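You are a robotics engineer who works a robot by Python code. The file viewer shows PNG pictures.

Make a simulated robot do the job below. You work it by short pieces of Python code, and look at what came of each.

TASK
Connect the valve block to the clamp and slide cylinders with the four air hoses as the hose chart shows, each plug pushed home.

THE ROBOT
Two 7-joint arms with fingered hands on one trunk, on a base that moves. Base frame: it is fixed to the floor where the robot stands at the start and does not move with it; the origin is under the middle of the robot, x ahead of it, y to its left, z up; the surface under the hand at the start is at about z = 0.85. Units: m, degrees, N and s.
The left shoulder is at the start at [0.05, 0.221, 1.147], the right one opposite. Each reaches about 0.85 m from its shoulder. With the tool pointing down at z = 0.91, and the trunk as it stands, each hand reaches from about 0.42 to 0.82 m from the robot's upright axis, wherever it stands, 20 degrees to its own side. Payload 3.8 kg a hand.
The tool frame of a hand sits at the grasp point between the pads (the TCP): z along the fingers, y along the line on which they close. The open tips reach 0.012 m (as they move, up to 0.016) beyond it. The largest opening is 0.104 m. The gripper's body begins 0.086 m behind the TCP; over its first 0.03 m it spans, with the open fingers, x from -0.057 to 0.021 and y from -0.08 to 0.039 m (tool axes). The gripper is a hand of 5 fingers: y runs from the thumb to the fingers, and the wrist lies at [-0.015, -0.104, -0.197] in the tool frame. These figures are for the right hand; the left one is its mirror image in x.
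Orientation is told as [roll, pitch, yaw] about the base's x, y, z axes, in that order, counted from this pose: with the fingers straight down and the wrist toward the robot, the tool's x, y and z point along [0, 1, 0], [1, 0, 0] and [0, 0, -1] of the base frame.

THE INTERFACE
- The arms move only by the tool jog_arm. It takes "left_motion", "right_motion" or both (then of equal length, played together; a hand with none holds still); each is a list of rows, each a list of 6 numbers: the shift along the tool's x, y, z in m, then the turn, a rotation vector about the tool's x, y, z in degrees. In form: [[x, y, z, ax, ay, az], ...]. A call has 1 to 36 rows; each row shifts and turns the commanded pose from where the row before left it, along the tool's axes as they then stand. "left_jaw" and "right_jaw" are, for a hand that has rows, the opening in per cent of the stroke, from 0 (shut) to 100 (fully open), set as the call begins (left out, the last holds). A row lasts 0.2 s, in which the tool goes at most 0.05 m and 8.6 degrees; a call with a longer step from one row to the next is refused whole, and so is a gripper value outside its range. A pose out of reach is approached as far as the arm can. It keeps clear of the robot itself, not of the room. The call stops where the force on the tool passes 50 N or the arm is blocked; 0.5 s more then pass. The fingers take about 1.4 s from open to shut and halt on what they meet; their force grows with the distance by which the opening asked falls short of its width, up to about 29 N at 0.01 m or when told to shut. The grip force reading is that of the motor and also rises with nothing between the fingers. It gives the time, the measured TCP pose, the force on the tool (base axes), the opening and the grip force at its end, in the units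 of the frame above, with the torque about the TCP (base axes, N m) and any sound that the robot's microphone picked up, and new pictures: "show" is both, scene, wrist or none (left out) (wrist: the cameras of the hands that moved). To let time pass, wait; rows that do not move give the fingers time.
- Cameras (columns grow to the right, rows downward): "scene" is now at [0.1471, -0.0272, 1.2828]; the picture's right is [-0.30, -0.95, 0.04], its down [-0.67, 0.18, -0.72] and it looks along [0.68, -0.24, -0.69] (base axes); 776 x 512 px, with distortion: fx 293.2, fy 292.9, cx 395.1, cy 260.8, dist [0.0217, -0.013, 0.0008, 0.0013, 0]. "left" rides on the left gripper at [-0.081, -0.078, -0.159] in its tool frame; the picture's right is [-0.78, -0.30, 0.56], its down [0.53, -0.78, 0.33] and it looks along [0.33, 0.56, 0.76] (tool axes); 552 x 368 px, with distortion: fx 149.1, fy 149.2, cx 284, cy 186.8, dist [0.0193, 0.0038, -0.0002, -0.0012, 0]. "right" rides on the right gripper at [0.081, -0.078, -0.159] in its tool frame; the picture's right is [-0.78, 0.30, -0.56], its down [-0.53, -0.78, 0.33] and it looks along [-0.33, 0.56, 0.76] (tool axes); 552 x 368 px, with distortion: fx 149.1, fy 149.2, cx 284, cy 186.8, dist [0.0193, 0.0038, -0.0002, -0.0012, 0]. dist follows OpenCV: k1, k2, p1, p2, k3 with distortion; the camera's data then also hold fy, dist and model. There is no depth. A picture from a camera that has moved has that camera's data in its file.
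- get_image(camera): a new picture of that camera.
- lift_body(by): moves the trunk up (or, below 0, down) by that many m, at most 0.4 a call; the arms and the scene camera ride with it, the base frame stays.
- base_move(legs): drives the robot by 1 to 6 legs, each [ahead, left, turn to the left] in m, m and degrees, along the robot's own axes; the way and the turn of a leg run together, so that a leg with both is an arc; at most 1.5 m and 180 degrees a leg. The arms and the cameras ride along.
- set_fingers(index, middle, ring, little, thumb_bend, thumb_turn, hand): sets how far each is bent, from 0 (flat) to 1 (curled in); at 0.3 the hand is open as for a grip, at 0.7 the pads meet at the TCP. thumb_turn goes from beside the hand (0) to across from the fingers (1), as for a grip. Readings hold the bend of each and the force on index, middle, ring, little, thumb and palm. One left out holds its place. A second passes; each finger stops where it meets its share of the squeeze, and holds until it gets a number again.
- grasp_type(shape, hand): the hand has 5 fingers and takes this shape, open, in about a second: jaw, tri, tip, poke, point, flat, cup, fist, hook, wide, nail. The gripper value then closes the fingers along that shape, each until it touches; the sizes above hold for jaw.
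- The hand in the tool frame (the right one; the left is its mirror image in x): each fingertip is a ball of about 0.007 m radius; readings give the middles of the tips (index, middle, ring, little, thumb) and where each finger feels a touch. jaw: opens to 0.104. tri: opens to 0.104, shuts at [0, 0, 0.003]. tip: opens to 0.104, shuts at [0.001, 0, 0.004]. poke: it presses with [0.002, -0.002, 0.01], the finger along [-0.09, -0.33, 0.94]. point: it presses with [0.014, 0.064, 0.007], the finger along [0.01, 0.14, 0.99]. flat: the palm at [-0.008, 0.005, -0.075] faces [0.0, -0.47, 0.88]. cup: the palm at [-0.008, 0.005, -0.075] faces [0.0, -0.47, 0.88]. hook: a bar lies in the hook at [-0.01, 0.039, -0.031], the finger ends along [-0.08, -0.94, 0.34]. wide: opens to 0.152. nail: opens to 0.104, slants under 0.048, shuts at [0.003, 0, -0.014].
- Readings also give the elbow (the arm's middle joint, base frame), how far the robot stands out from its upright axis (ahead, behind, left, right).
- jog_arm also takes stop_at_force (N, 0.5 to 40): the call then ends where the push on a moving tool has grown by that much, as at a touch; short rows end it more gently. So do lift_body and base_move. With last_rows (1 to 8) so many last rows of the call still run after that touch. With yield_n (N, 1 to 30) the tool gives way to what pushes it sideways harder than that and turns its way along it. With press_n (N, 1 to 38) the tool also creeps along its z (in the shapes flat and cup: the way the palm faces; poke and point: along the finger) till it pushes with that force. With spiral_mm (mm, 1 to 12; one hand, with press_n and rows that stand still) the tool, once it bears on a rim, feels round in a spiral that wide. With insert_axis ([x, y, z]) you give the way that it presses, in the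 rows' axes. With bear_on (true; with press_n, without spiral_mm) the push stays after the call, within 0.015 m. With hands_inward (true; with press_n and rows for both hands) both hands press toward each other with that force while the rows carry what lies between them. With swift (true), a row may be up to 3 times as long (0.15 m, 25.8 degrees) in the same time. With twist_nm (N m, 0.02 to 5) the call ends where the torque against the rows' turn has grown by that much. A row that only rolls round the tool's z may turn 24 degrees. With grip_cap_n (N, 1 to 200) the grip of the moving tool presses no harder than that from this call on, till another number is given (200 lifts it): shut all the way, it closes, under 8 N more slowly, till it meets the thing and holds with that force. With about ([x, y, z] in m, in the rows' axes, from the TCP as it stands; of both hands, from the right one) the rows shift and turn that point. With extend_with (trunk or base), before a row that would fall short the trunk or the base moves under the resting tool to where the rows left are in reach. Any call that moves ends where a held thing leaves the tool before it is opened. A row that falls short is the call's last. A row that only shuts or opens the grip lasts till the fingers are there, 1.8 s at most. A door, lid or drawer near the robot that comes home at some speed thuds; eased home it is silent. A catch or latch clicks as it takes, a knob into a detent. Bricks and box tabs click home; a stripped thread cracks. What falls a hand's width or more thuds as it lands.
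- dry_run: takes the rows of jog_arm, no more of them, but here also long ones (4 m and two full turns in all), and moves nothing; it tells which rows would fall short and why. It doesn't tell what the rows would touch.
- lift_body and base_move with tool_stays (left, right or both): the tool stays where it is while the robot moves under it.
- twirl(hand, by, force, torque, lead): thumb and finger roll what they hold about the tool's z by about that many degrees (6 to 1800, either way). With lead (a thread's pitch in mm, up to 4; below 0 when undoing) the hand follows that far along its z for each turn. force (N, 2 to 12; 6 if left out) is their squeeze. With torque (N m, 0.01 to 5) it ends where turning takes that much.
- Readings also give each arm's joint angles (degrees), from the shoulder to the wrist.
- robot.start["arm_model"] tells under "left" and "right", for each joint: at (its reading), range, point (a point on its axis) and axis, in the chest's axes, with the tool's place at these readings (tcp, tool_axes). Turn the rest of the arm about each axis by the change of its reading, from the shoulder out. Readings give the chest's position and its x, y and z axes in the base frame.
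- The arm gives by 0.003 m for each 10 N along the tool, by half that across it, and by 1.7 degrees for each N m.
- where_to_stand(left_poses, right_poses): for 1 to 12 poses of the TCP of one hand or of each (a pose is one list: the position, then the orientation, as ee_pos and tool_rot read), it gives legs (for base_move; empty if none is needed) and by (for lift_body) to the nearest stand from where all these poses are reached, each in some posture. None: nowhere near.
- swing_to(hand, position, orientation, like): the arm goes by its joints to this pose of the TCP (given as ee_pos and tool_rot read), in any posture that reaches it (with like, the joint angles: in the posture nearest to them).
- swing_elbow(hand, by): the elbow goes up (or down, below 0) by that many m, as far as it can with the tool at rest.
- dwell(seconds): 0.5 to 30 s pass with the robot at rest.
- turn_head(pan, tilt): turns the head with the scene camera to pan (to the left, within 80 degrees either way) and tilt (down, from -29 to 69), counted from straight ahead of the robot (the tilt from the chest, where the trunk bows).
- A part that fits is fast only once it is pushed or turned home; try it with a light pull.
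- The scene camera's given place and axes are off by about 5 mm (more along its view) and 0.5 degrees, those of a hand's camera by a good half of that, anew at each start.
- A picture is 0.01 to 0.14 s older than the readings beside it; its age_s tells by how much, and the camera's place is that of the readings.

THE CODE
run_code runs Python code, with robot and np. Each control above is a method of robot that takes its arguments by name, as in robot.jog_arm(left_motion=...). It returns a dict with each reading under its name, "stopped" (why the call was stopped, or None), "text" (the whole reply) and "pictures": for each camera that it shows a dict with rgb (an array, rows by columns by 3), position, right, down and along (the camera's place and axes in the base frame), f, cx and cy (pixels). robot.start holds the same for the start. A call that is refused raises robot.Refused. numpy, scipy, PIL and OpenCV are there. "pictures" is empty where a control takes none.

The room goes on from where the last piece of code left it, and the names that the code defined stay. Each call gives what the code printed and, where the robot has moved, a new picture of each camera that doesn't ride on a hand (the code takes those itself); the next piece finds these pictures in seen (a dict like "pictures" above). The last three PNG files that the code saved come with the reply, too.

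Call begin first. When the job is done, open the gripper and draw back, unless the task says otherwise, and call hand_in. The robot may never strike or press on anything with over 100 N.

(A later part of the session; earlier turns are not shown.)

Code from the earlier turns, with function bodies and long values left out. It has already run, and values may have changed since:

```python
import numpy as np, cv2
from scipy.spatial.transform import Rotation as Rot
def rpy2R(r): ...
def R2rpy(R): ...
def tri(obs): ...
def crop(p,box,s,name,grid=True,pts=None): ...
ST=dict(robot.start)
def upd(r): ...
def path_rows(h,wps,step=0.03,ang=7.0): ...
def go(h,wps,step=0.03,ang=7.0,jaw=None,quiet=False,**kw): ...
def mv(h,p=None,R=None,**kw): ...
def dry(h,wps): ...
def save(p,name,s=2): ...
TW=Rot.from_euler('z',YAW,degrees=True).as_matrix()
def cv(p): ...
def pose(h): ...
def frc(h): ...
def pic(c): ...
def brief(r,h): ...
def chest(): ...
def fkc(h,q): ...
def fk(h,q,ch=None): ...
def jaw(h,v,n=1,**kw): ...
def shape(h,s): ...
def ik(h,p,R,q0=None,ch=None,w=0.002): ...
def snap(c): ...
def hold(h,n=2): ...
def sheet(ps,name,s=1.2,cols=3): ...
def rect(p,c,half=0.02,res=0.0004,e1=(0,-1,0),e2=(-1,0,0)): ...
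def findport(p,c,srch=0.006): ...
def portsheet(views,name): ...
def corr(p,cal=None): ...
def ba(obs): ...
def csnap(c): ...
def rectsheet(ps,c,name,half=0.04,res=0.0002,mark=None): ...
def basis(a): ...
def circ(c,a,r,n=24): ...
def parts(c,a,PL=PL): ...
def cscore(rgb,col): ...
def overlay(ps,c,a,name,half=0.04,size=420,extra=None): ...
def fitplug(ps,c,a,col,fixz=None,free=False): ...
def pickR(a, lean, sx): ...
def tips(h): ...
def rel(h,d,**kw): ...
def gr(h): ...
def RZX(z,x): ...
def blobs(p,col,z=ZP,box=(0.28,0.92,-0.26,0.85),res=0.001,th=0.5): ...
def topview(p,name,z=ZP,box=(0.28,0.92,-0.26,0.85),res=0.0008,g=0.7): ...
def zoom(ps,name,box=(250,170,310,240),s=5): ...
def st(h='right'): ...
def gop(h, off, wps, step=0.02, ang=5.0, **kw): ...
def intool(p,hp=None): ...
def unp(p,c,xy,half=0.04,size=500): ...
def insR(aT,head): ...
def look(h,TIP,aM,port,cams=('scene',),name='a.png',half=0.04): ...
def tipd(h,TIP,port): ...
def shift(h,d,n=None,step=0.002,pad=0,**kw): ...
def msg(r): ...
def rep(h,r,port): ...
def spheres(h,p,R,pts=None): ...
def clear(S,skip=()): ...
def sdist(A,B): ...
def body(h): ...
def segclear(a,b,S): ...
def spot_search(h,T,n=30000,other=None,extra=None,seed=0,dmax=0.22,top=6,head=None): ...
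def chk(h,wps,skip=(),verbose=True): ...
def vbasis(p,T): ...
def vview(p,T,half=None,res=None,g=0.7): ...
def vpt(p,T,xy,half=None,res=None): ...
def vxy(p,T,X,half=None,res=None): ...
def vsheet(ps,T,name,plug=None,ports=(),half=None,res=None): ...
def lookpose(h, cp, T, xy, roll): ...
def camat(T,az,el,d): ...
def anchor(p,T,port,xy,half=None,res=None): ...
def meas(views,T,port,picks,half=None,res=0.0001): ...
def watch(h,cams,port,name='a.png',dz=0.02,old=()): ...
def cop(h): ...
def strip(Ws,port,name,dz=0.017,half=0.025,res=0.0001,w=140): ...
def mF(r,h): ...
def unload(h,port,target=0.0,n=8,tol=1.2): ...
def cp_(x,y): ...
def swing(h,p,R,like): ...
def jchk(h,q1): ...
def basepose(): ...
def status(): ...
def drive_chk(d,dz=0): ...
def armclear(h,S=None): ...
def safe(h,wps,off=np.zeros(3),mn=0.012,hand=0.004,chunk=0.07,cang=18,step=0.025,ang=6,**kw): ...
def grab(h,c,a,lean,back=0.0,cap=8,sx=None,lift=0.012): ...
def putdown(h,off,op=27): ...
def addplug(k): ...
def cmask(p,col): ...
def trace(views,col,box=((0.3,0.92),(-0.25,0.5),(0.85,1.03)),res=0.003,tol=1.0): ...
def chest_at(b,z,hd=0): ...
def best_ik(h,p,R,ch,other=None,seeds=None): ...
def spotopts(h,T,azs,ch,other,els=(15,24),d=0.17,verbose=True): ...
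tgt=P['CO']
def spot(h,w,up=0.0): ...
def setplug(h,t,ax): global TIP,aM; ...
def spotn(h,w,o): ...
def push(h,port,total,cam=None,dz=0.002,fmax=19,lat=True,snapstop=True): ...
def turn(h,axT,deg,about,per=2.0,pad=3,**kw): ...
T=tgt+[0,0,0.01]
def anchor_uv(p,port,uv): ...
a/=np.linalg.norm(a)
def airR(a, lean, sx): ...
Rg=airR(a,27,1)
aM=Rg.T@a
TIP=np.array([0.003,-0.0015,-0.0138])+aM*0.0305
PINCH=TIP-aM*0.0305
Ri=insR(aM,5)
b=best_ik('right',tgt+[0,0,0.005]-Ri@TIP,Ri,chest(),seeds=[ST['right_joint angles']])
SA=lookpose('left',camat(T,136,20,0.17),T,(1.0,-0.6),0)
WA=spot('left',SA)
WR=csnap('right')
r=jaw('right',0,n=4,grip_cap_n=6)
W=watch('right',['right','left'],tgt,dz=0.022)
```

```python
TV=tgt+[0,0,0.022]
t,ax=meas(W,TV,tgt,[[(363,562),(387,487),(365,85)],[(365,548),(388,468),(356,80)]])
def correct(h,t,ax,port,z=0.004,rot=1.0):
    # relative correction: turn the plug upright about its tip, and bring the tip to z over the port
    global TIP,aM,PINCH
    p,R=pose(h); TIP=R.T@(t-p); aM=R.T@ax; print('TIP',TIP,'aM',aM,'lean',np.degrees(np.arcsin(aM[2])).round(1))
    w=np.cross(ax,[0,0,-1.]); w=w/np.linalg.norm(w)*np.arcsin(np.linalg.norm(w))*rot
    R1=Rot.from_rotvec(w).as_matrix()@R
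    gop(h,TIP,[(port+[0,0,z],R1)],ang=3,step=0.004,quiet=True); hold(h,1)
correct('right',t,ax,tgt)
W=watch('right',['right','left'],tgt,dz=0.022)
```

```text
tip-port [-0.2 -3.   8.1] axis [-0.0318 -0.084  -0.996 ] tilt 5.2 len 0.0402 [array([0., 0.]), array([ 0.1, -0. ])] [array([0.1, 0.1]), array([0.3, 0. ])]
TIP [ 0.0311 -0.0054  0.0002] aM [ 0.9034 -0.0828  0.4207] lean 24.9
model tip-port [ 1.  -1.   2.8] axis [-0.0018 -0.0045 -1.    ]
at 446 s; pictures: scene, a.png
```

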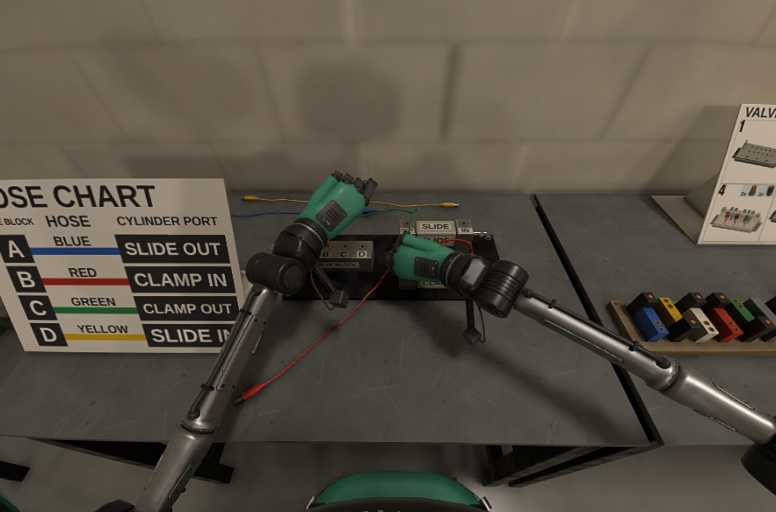

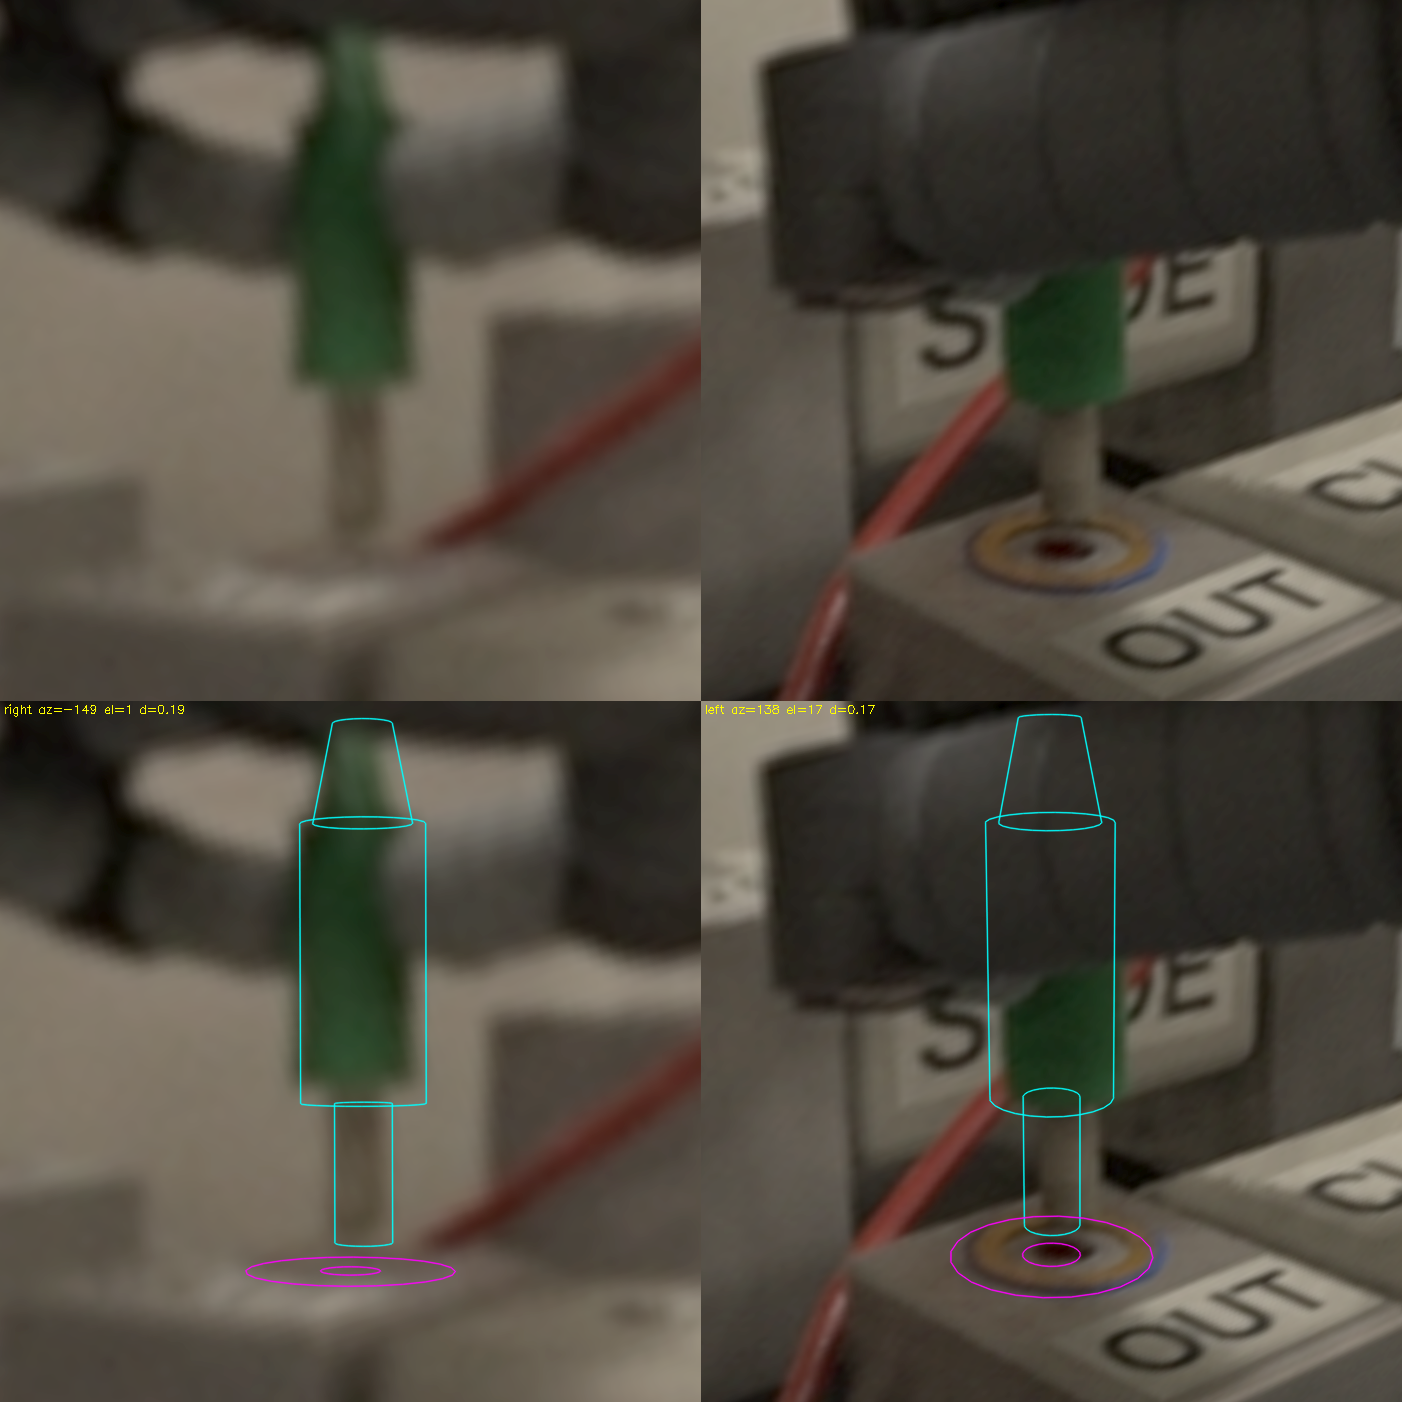

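```python
shift('right',[0.0004,0.0004,-0.003],pad=1)
Ws,res=push('right',tgt,0.012,'left',dz=0.002,fmax=4.0)
W=watch('right',['right','left'],tgt,dz=0.02); strip(Ws[-6:],tgt,'b.png',dz=0.019); st()
```

```text
451.4 tip [ 1.3 -0.5 -1.6] F [-0.6 -0.1 -0. ] open 0.0042 ff [8.7, 0.1, 0.1, 0.0, 8.7, 0.0] 
452.9 tip [ 0.3  0.8 -4.3] F [-0.1  0.4  1.4] open 0.0042 ff [9.0, 0.1, 0.0, 0.0, 8.5, 0.0] 
454.4 tip [-0.6 -0.6 -5.5] F [-0.3  0.4  2.9] open 0.0042 ff [8.8, 0.1, 0.0, 0.1, 8.6, 0.0] 
455.9 tip [ 1.2  0.9 -6.4] F [-0.1  0.9  4.5] open 0.0042 ff [8.9, 0.0, 0.0, 0.0, 8.4, 0.0] 
force 8.0
model tip-port [ 1.2  0.9 -6.4] axis [ 0.0015 -0.0025 -1.    ]
455.9 None 0.0042 6.2 [8.9, 0.0, 0.0, 0.0, 8.4, 0.0] [[0.0036, 0.0038, -0.0127], None, None, None, [0.0002, -0.0081, -0.0137]]
at 456 s; pictures: scene, a.png, b.png
```

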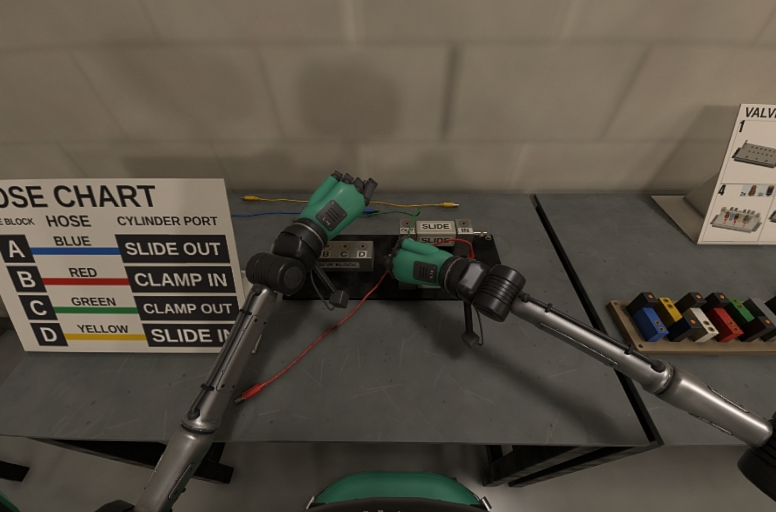

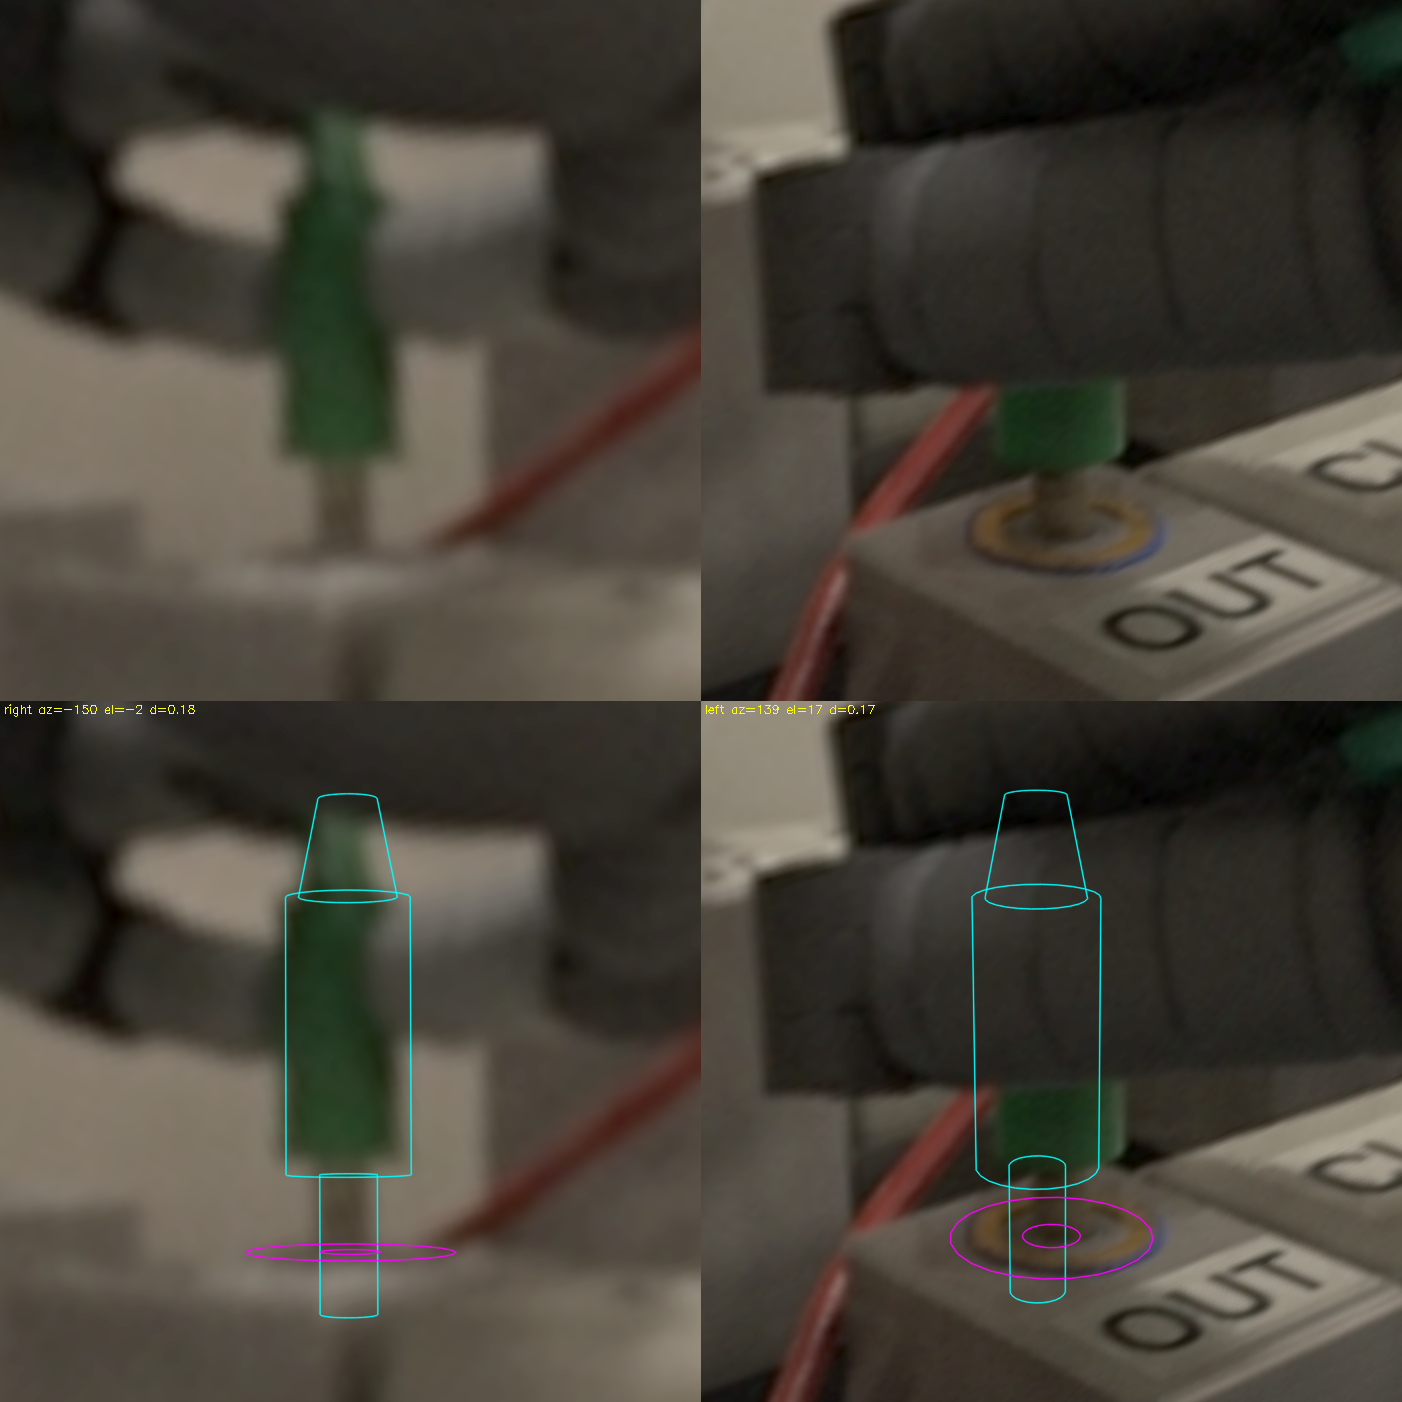

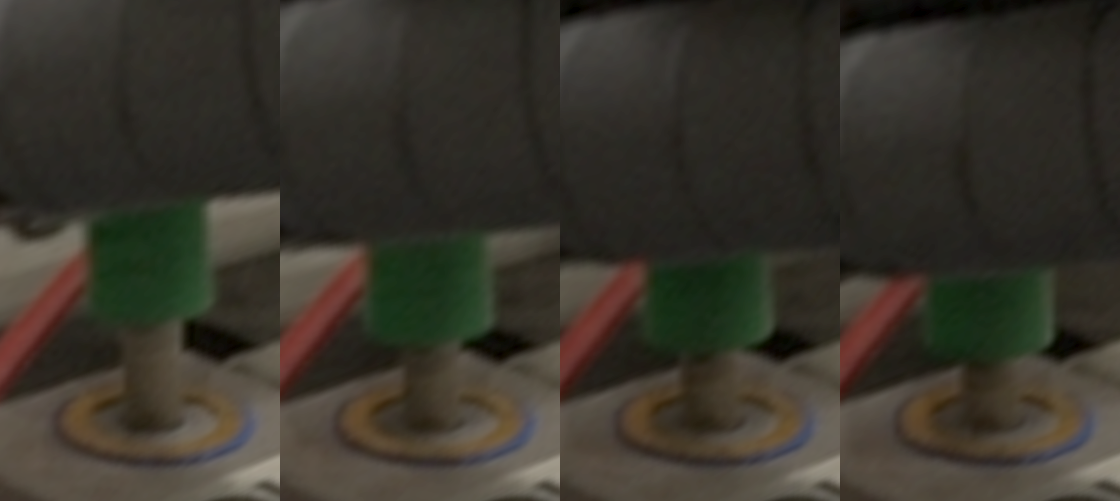

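```python
Ws,res=push('right',tgt,0.010,'left',fmax=7.5); st()
if res!='snap':
    r=jaw('right',0,n=2,grip_cap_n=13); rep('right',r,tgt); st()
    W2,res=push('right',tgt,0.012,'left',fmax=14); Ws+=W2; st()
W=watch('right',['right','left'],tgt,dz=0.02); strip(Ws[-6:],tgt,'b.png',dz=0.019)
```

```text
460.2 tip [-0.3  2.2 -9.2] F [0.2 0.2 3.8] open 0.0042 ff [8.6, 0.0, 0.1, 0.0, 8.9, 0.0] 
461.7 tip [-0.2  1.2 -9.2] F [-0.1  0.1  6.5] open 0.0042 ff [8.7, 0.0, 0.0, 0.0, 8.8, 0.0] 
463.2 tip [-0.2  1.4 -9.7] F [-0.1 -0.1  8. ] open 0.0043 ff [8.4, 0.0, 0.0, 0.0, 9.2, 0.1] 
force 6.0
463.2 None 0.0043 6.4 [8.4, 0.0, 0.0, 0.0, 9.2, 0.1] [[0.0026, 0.0043, -0.0132], None, None, None, [-0.0006, -0.0081, -0.0144]]
463.9 tip [-0.6  2.  -9.6] F [0.4 0.  7.3] open 0.0048 ff [14.3, 0.0, 0.0, 0.0, 14.9, 0.0] 
463.9 None 0.0048 12.8 [14.3, 0.0, 0.0, 0.0, 14.9, 0.0] [[0.0039, 0.004, -0.013], None, None, None, [-0.0005, -0.0084, -0.0156]]
465.4 tip [  0.1   1.7 -12.1] F [-0.6 -0.   9.1] open 0.0049 ff [13.7, 0.0, 0.0, 0.0, 15.1, 0.1] 
466.9 tip [ -1.2   1.7 -12.6] F [-0.1 -1.3 10.6] open 0.0045 ff [13.4, 0.0, 0.0, 0.0, 15.6, 0.0] 
468.4 tip [  1.2   2.4 -13. ] F [-0.  -2.4 12.4] open 0.0045 ff [13.3, 0.0, 0.1, 0.0, 16.8, 0.0] 
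469.9 tip [ -0.3   2.4 -15.1] F [ 0.4 -0.4 13.6] open 0.0045 ff [13.9, 0.1, 0.1, 0.0, 15.7, 0.0] 
471.4 tip [ -1.    2.  -15.2] F [ 0.1 -1.  15.4] open 0.0046 ff [13.9, 0.0, 0.0, 0.0, 16.4, 0.0] 
force 10.0
471.4 None 0.0046 12.6 [13.9, 0.0, 0.0, 0.0, 16.4, 0.0] [[0.0037, 0.0039, -0.0127], None, None, None, [-0.005, -0.0069, -0.0163]]
model tip-port [ -1.    2.  -15.2] axis [ 0.0078  0.0051 -1.    ]
at 471 s; pictures: scene, a.png, b.png
```

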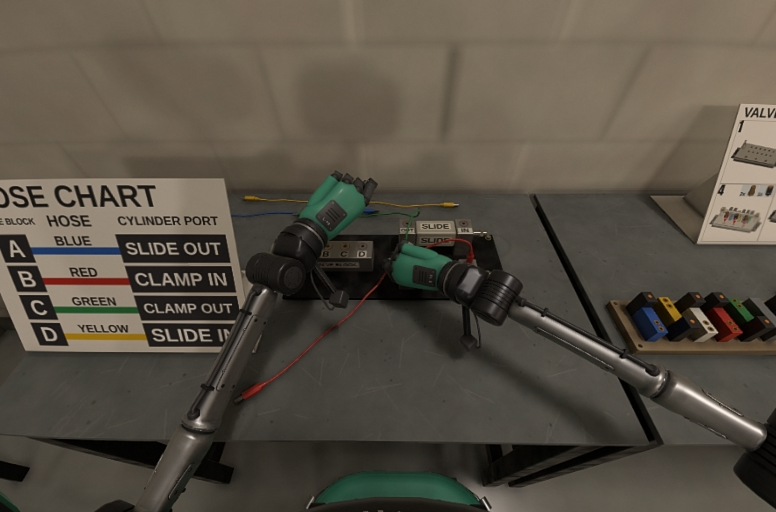

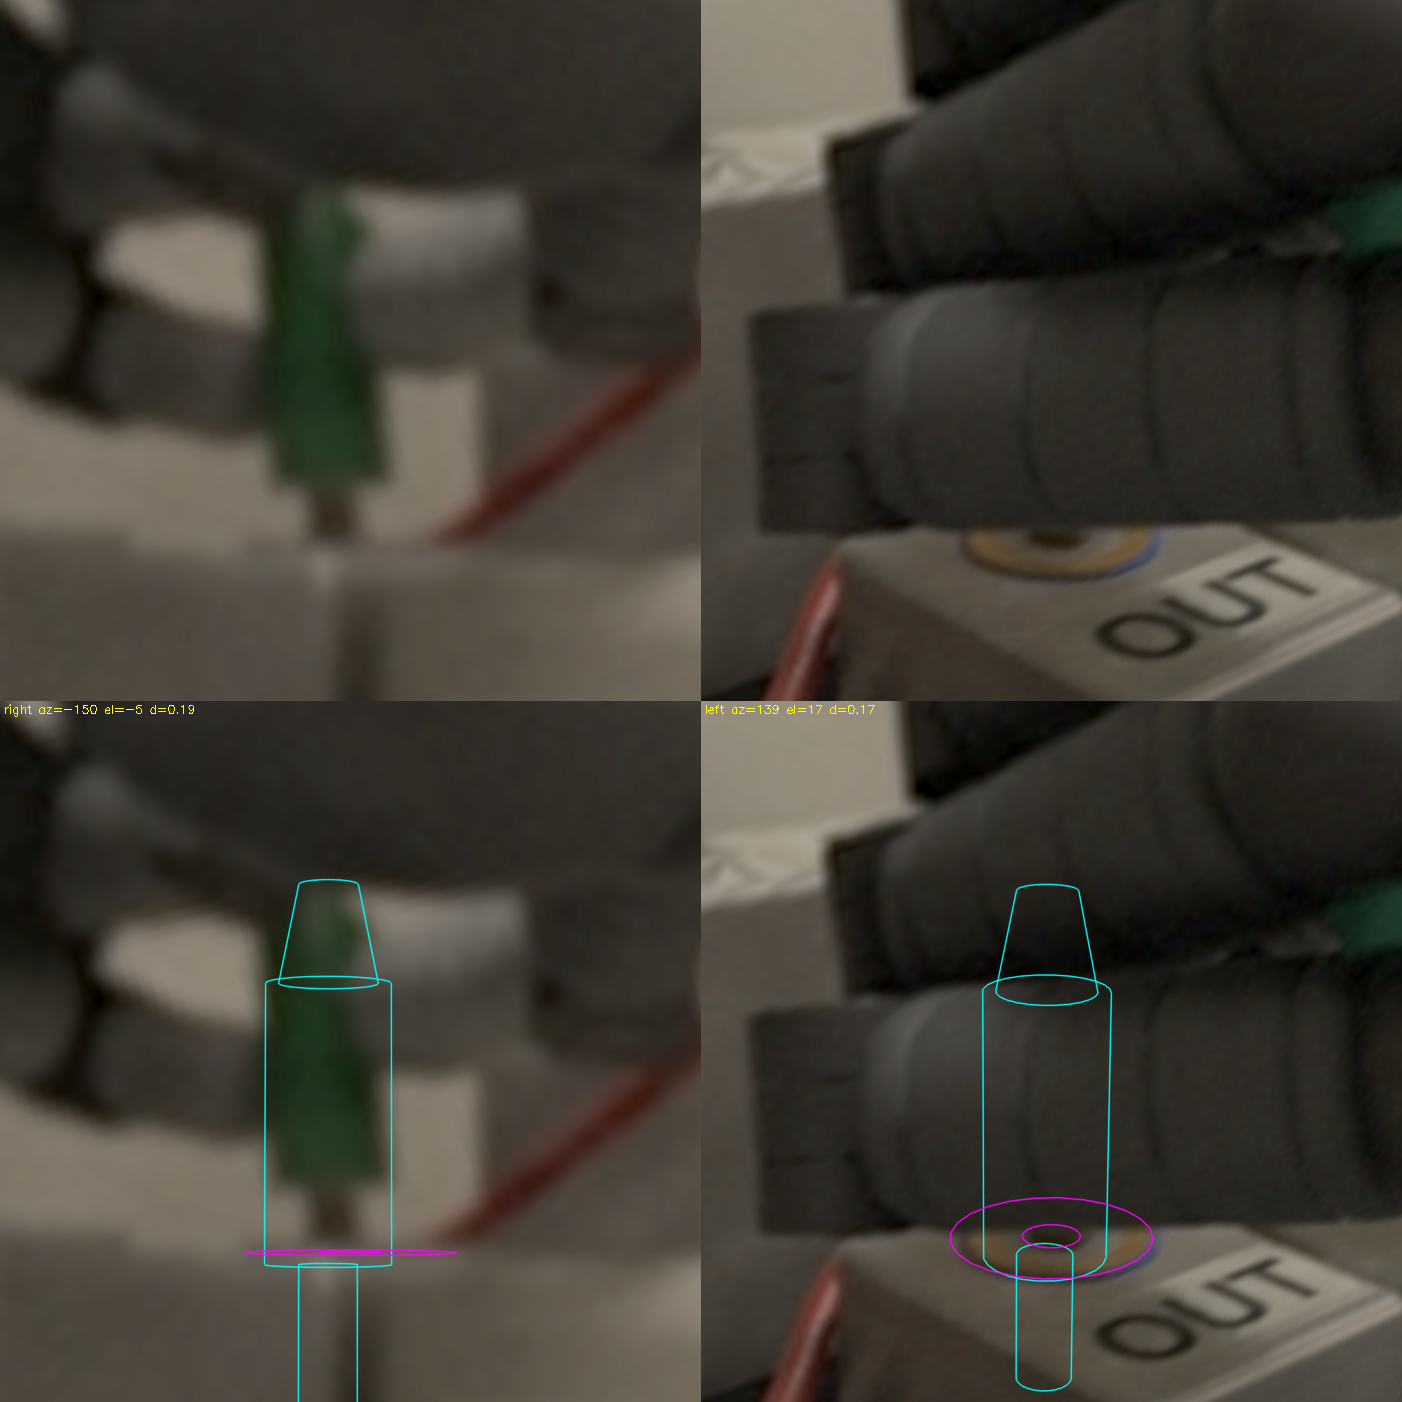

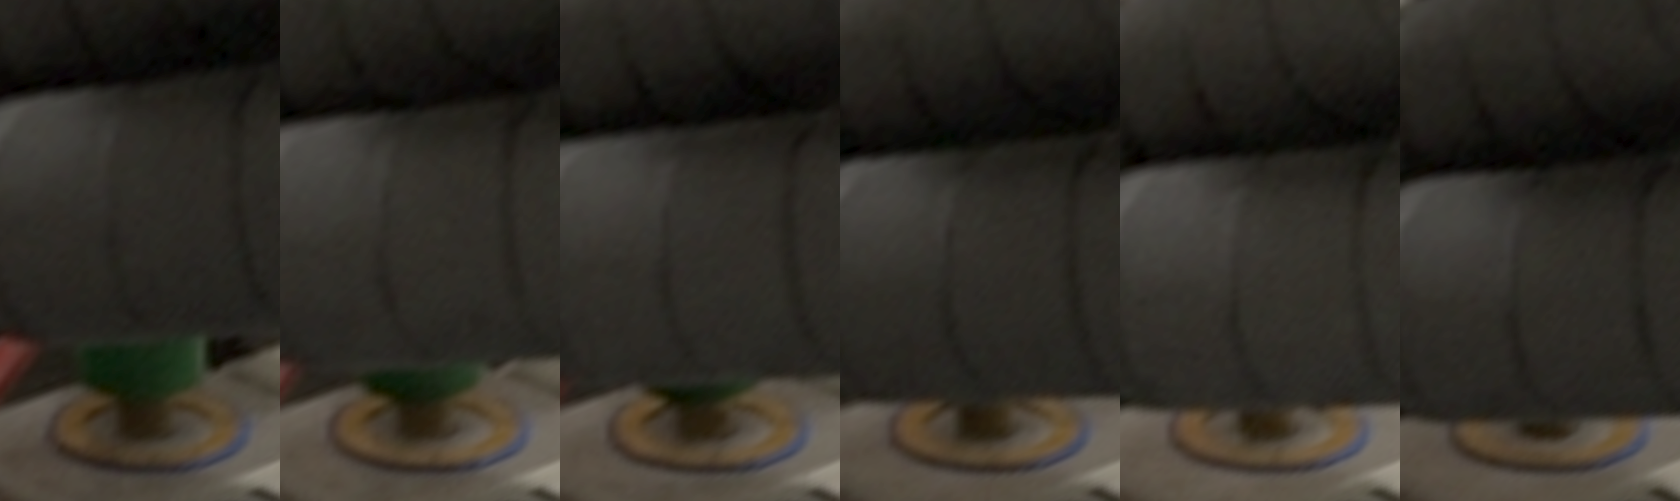

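```python
def wrench(h,port,n=4):
    Fs=[];Ms=[]
    for i in range(n):
        r=hold(h,1); Fs.append(frc(h)); Ms.append(TW.T@np.array(r[h+'_moment']))
        if 'heard' in r['text']: print('   ',msg(r))
    F=np.mean(Fs,0);M=np.mean(Ms,0); p,R=pose(h); c=port+[0,0,-0.004]
    return F,M-np.cross(c-p,F)
F,Mj=wrench('right',tgt); print(F,Mj,np.cross([0,0,1],Mj)/0.025)
Ws=[csnap('right')]
for i in range(3):
    r=shift('right',[0,-0.001,0],step=0.0005,pad=2); rep('right',r,tgt)
    F,Mj=wrench('right',tgt,3); print('   ',F,Mj); Ws.append(csnap('right'))
    if 'snap' in r['text']: break
strip(Ws,tgt,'b.png',dz=0.019,w=200); st()
```

```text
[ 0.2398 -0.9028 14.825 ] [ 0.1518  0.0377 -0.0317] [-1.5071  6.0731  0.    ]
473.5 tip [ -0.9   1.7 -15.4] F [-0.6 -0.1 15.4] open 0.0046 ff [14.6, 0.0, 0.0, 0.1, 15.6, 0.0] 
    [-0.6505  0.1207 14.9667] [ 0.1426  0.0196 -0.0048]
475.3 tip [ -1.3   1.6 -15.7] F [ 0.3  0.9 15.2] open 0.0046 ff [14.6, 0.1, 0.0, 0.1, 15.2, 0.0] 
    [-0.028   0.6406 15.2   ] [ 0.1447  0.0306 -0.0261]
477.1 tip [ -1.    1.7 -17.3] F [ 0.2  2.3 14.2] open 0.0045 ff [15.7, 0.0, 0.0, 0.0, 14.2, 0.0] 
    [ 0.1736  2.5366 14.0667] [ 0.0897  0.0166 -0.0248]
478.2 None 0.0045 13.1 [15.5, 0.0, 0.0, 0.0, 14.9, 0.1] [[0.0027, 0.004, -0.0121], None, None, None, [-0.0046, -0.0069, -0.0156]]
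at 478 s; pictures: scene, b.png
```

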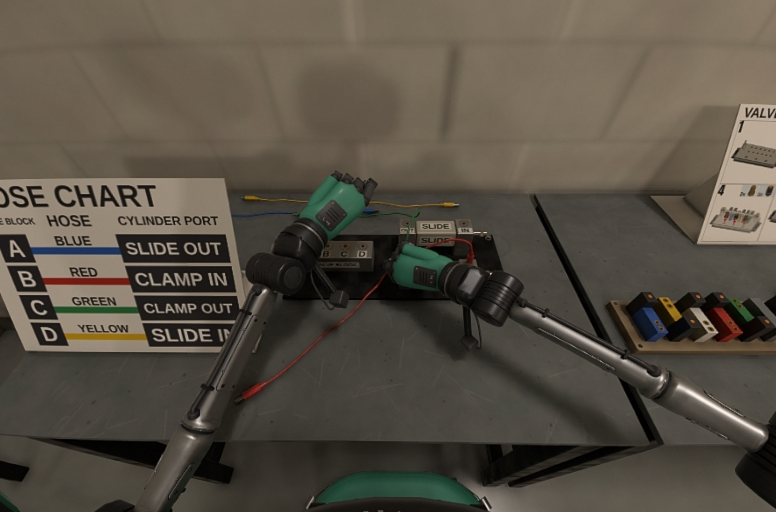

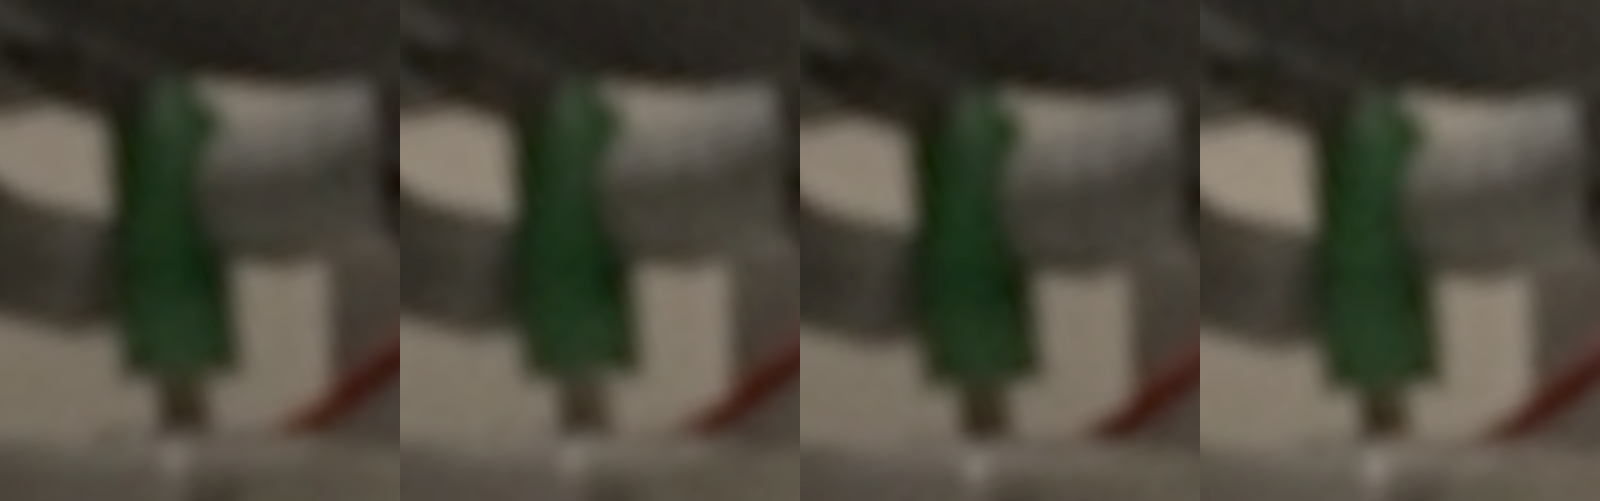

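```python
def push2(h,port,fz=15,n=12,cam=None,maxlat=0.008,dzmax=0.002):
    Ws=[]; lat=np.zeros(2); res='end'; F,Mj=wrench(h,port,2)
    for i in range(n):
        l=np.clip(-np.cross([0,0,1],Mj)[:2]/0.025*0.0005,-0.0012,0.0012)
        if np.linalg.norm(Mj[:2])<0.03 or np.linalg.norm(lat+l)>maxlat: l=np.zeros(2)
        dz=np.clip((fz-F[2])*0.0008,-0.002,dzmax); lat+=l
        r=shift(h,[l[0],l[1],-dz],step=0.0006,pad=2); tx=r['text']; stp=r['stopped']
        Fs=[];Ms=[]
        for k in range(2):
            r=hold(h,1); tx+=r['text']; Fs.append(frc(h)); Ms.append(TW.T@np.array(r[h+'_moment']))
        F=np.mean(Fs,0); p,R=pose(h); Mj=np.mean(Ms,0)-np.cross(port+[0,0,-0.004]-p,F)
        print(r['time'],'tip',tipd(h,TIP,port),'F',np.round(F,1),'Mj',np.round(Mj[:2],2),'lat',np.round(lat*1000,1),'ff',r[h+'_finger forces'],'SNAP' if 'snap' in tx else '',stp or '')
        if cam: Ws.append(csnap(cam))
        if 'snap' in tx: res='snap'; break
        if stp or r[h+'_opening']<0.002: res='stopped'; break
        if max(r[h+'_finger forces'][1:4]+r[h+'_finger forces'][5:])>3: res='finger'; break
    print(res); return Ws,res
Ws,res=push2('right',tgt,fz=15.5,n=8,cam='right'); st()
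strip(Ws[-6:],tgt,'b.png',dz=0.019)
```

```text
480.6 tip [ -0.4   0.6 -20.5] F [ 0.2  2.7 10.8] Mj [0.05 0.01] lat [ 0.3 -1.2] ff [17.7, 0.0, 0.0, 0.1, 14.7, 0.0] SNAP 
snap
480.6 None 0.0049 12.9 [17.7, 0.0, 0.0, 0.1, 14.7, 0.0] [[0.0027, 0.0052, -0.0123], None, None, None, [-0.0035, -0.0069, -0.0156]]
at 481 s; pictures: scene, b.png
```

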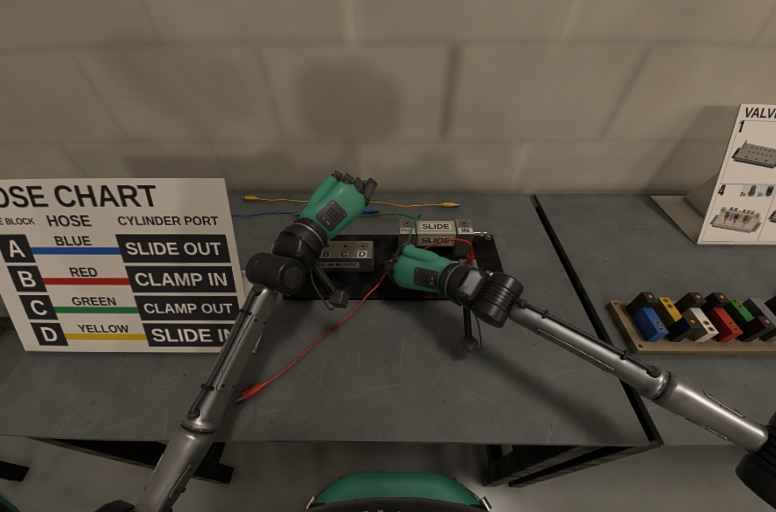

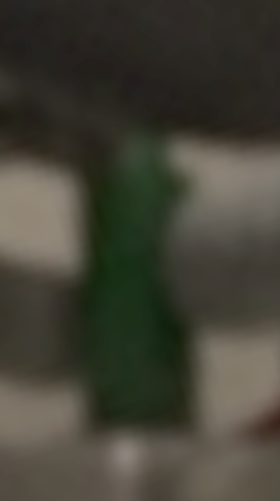

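```python
def toforce(h,fz,n=8,tol=0.9):
    r=hold(h,3)
    for i in range(n):
        F=mF(r,h)-[0,0,fz]
        if abs(F[2])<tol: break
        d=np.clip(F*np.array([0.0003,0.0003,0.0007]),-0.005,0.005); r=shift(h,d,step=0.001,pad=3)
        if 'heard' in r['text']: print(msg(r))
    print('toforce',fz,np.round(mF(r,h),1),r[h+'_opening']); return r
def finish(h,port,cam,op=27,back=0.04,up=0.008):
    toforce(h,-2.5); Ws=[csnap(cam)]
    toforce(h,4.0); Ws.append(csnap(cam))
    r=jaw(h,op); r=hold(h,2); rep(h,r,port)
    p,R=pose(h); r=shift(h,-R[:,2]*back+[0,0,up],step=0.006,stop_at_force=5); rep(h,r,port); Ws.append(csnap(cam))
    return Ws
Ws=finish('right',tgt,'right'); addplug('CO')
strip(Ws+[csnap('left')],tgt,'a.png',w=200)
```

```text
toforce -2.5 [-0.2  2.8 -2.3] 0.0046
toforce 4.0 [-0.4  0.3  4.6] 0.0046
490.8 tip [ -2.4  -0.1 -20.3] F [-1.2 -0.   0.5] open 0.0278 ff [0.0, 1.2, 0.0, 0.0, 0.1, 0.1] 
492.9 tip [-36.   -6.    1.2] F [ 0.2 -0.6 -0.3] open 0.0278 ff [0.1, 0.0, 0.0, 0.0, 0.0, 0.0]
at 493 s; pictures: scene, a.png
```

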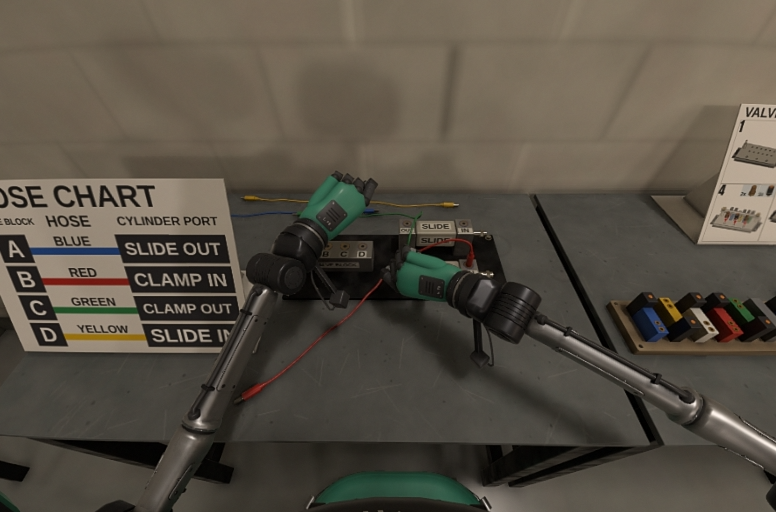

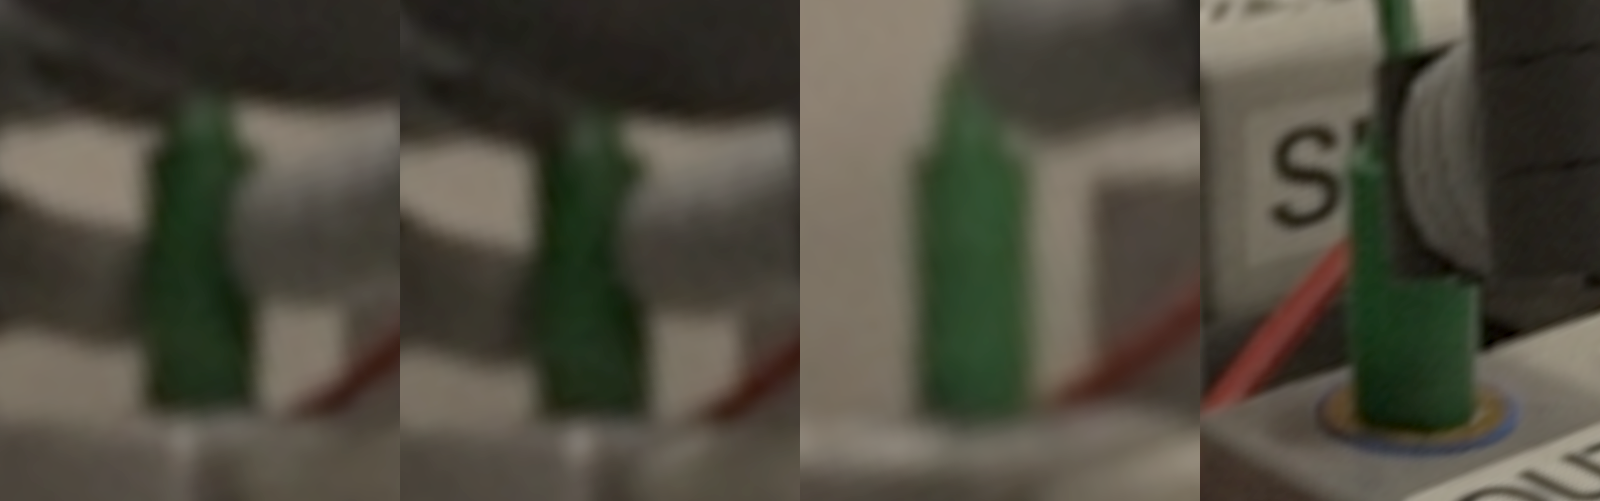

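```python
safe('left',[(pose('left')[0]+[-0.03,0.03,0.10],None),([0.58,0.30,1.24],rpy2R([50,-35,-65]))])
safe('right',[([0.54,0.06,1.02],rpy2R([-45,0,90])),([0.62,-0.08,1.08],rpy2R([0,0,40])),([0.74,-0.05,1.05],rpy2R([20,0,15]))]); hold('right')
upd(robot.turn_head(pan=0,tilt=42))
s=csnap('scene'); WR=csnap('right'); save(WR,'a.png',2); crop(s,(220,180,520,330),5,'b.png')
```

```text
left p [0.5802 0.2998 1.2434] [ 49.6 -35.2 -64.9] q [28.8, 16.6, 5.0, 139.3, 40.4, -75.9, -37.3] clr (0.073, 'table', 20) 0.277 ff [0.0, 0.1, 0.0, 0.0, 0.0, 0.1]
right p [ 0.7376 -0.0504  1.0499] [20.3  0.1 14.9] q [64.8, 31.5, -36.7, 68.9, 66.3, -72.7, 10.3] clr (0.132, 'wall', 11) 0.293 ff [0.0, 0.0, 0.0, 0.1, 0.0, 0.1]
at 508 s; pictures: scene, a.png, b.png
```

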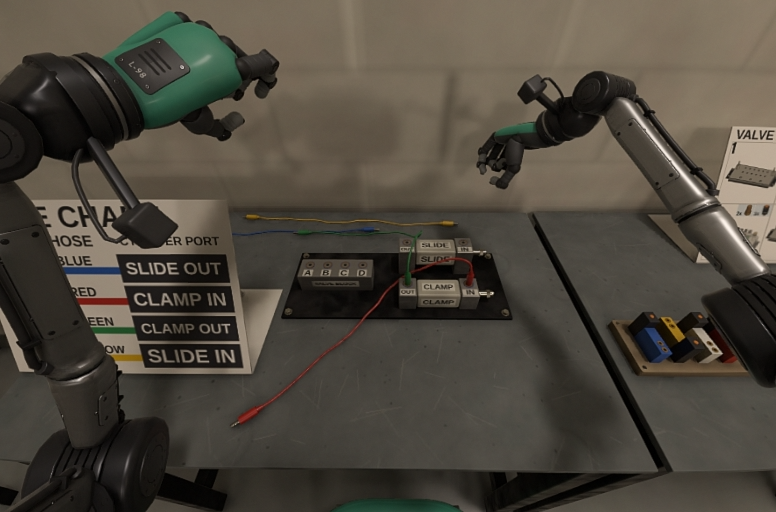

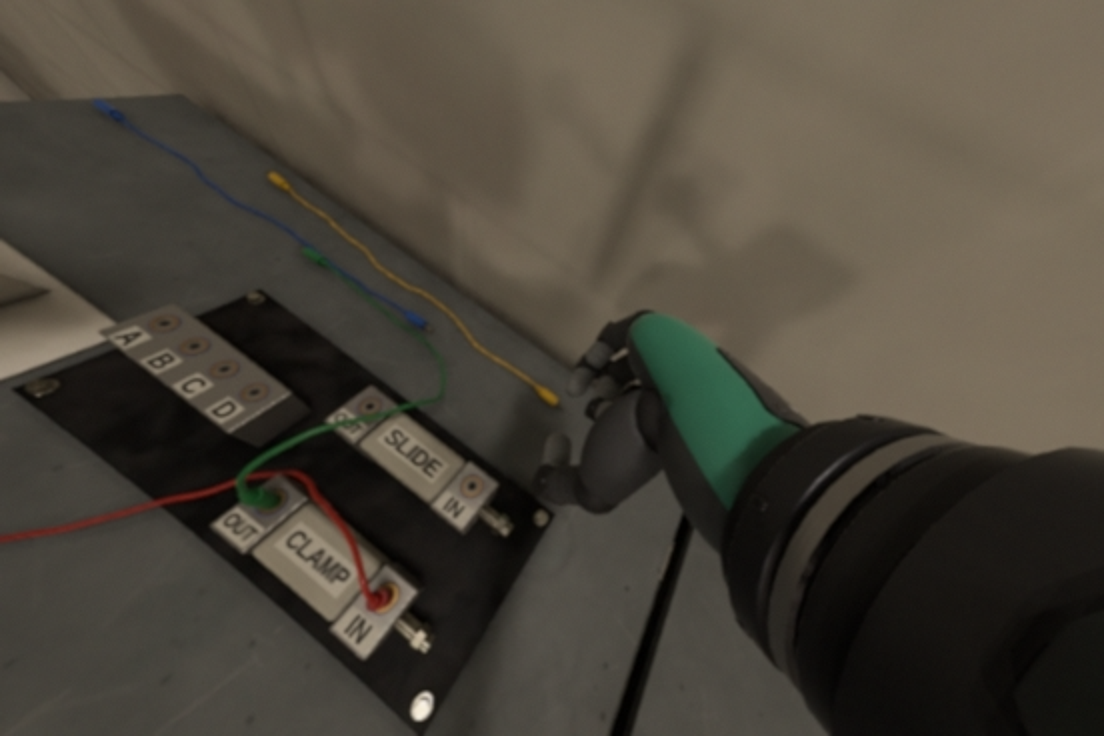

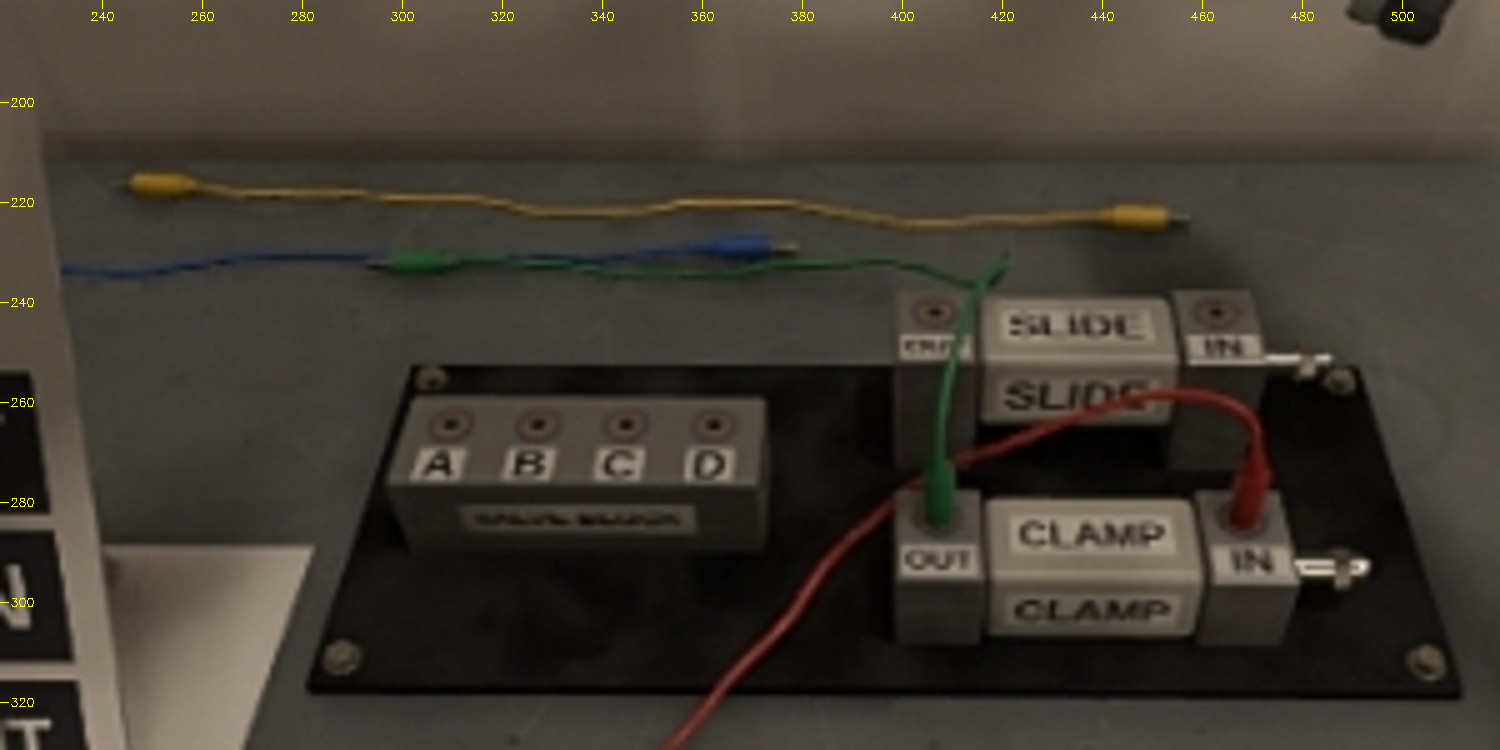

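```python
safe('right',[([0.60,-0.10,1.15],rpy2R([0,0,10]))])
wp=[([0.46,0.42,1.30],rpy2R([15,-25,-40]))]; chk('left',wp); safe('left',wp)
print(TW.T@np.array(ST['left_elbow']))
if ST['left_elbow'][2]<1.12: upd(robot.swing_elbow(hand='left',by=1.14-ST['left_elbow'][2]))
def drive(du,dv,dz=0,mn=0.03,**kw):
    ok=True
    for h in('left','right'):
        for t in(0.33,0.66,1):
            S=body(h); S[:,:3]+=[du*t,dv*t,dz*t]; k,v=list(clear(S if h not in kw.get('hold',()) else S[11:]).items())[0]
            if v[0]<mn: print('drive blocked',h,k,v); ok=False
    if not ok: return False
    hd=np.radians(basepose()[1]); a_=[np.cos(hd)*du+np.sin(hd)*dv,-np.sin(hd)*du+np.cos(hd)*dv,0]
    if dz>0: r=upd(robot.lift_body(by=dz)); print(r['stopped'],msg(r))
    if du or dv: r=upd(robot.base_move(legs=[[float(v) for v in a_]])); print(r['stopped'],msg(r))
    if dz<0: r=upd(robot.lift_body(by=dz)); print(r['stopped'],msg(r))
    status(); return True
drive(0,0.23,-0.10)
```

```text
right p [ 0.5997 -0.1015  1.1501] [ 0.2 -0.2 10.2] q [65.3, 52.9, -34.7, 110.9, 62.6, -93.8, 29.9] clr (0.186, 'other', 20) 0.266 ff [0.1, 0.0, 0.0, 0.0, 0.1, 0.0]
chk [('table', (0.088, 20)), ('chart', (0.122, 3)), ('foot', (0.142, 20))] arm-arm 0.288 ikerr 0.0 q [  51.   40.   24.  131.   76. -114.   -3.] | every row is in reach
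left p [0.4622 0.4195 1.3006] [ 14.6 -24.9 -39.6] q [47.0, 48.4, 23.7, 130.8, 81.5, -106.0, -0.8] clr (0.195, 'table', 20) 0.391 ff [0.0, 0.0, 0.0, 0.1, 0.0, 0.0]
[0.269  0.5766 1.1128]
None 
None 
base (array([0.0945, 0.362 ]), -0.3000000000000007) chest [0.1099 0.3601 1.13  ] [-0.204, 0.252]
left [0.4627 0.6506 1.2025] [ 15. -25. -40.] [38.3, 63.7, 35.7, 133.3, 94.6, -94.2, 2.4] [('table', (0.123, 20)), ('chart', (0.132, 0)), ('foot', (0.205, 20))]
right [0.6006 0.1285 1.0526] [ 0. -0. 10.] [63.6, 49.7, -23.4, 117.0, 60.0, -101.5, 29.7] [('plugCO', (0.105, 0)), ('table', (0.109, 20)), ('slide', (0.132, 0))]
arm-arm 0.391
at 520 s; pictures: scene
```

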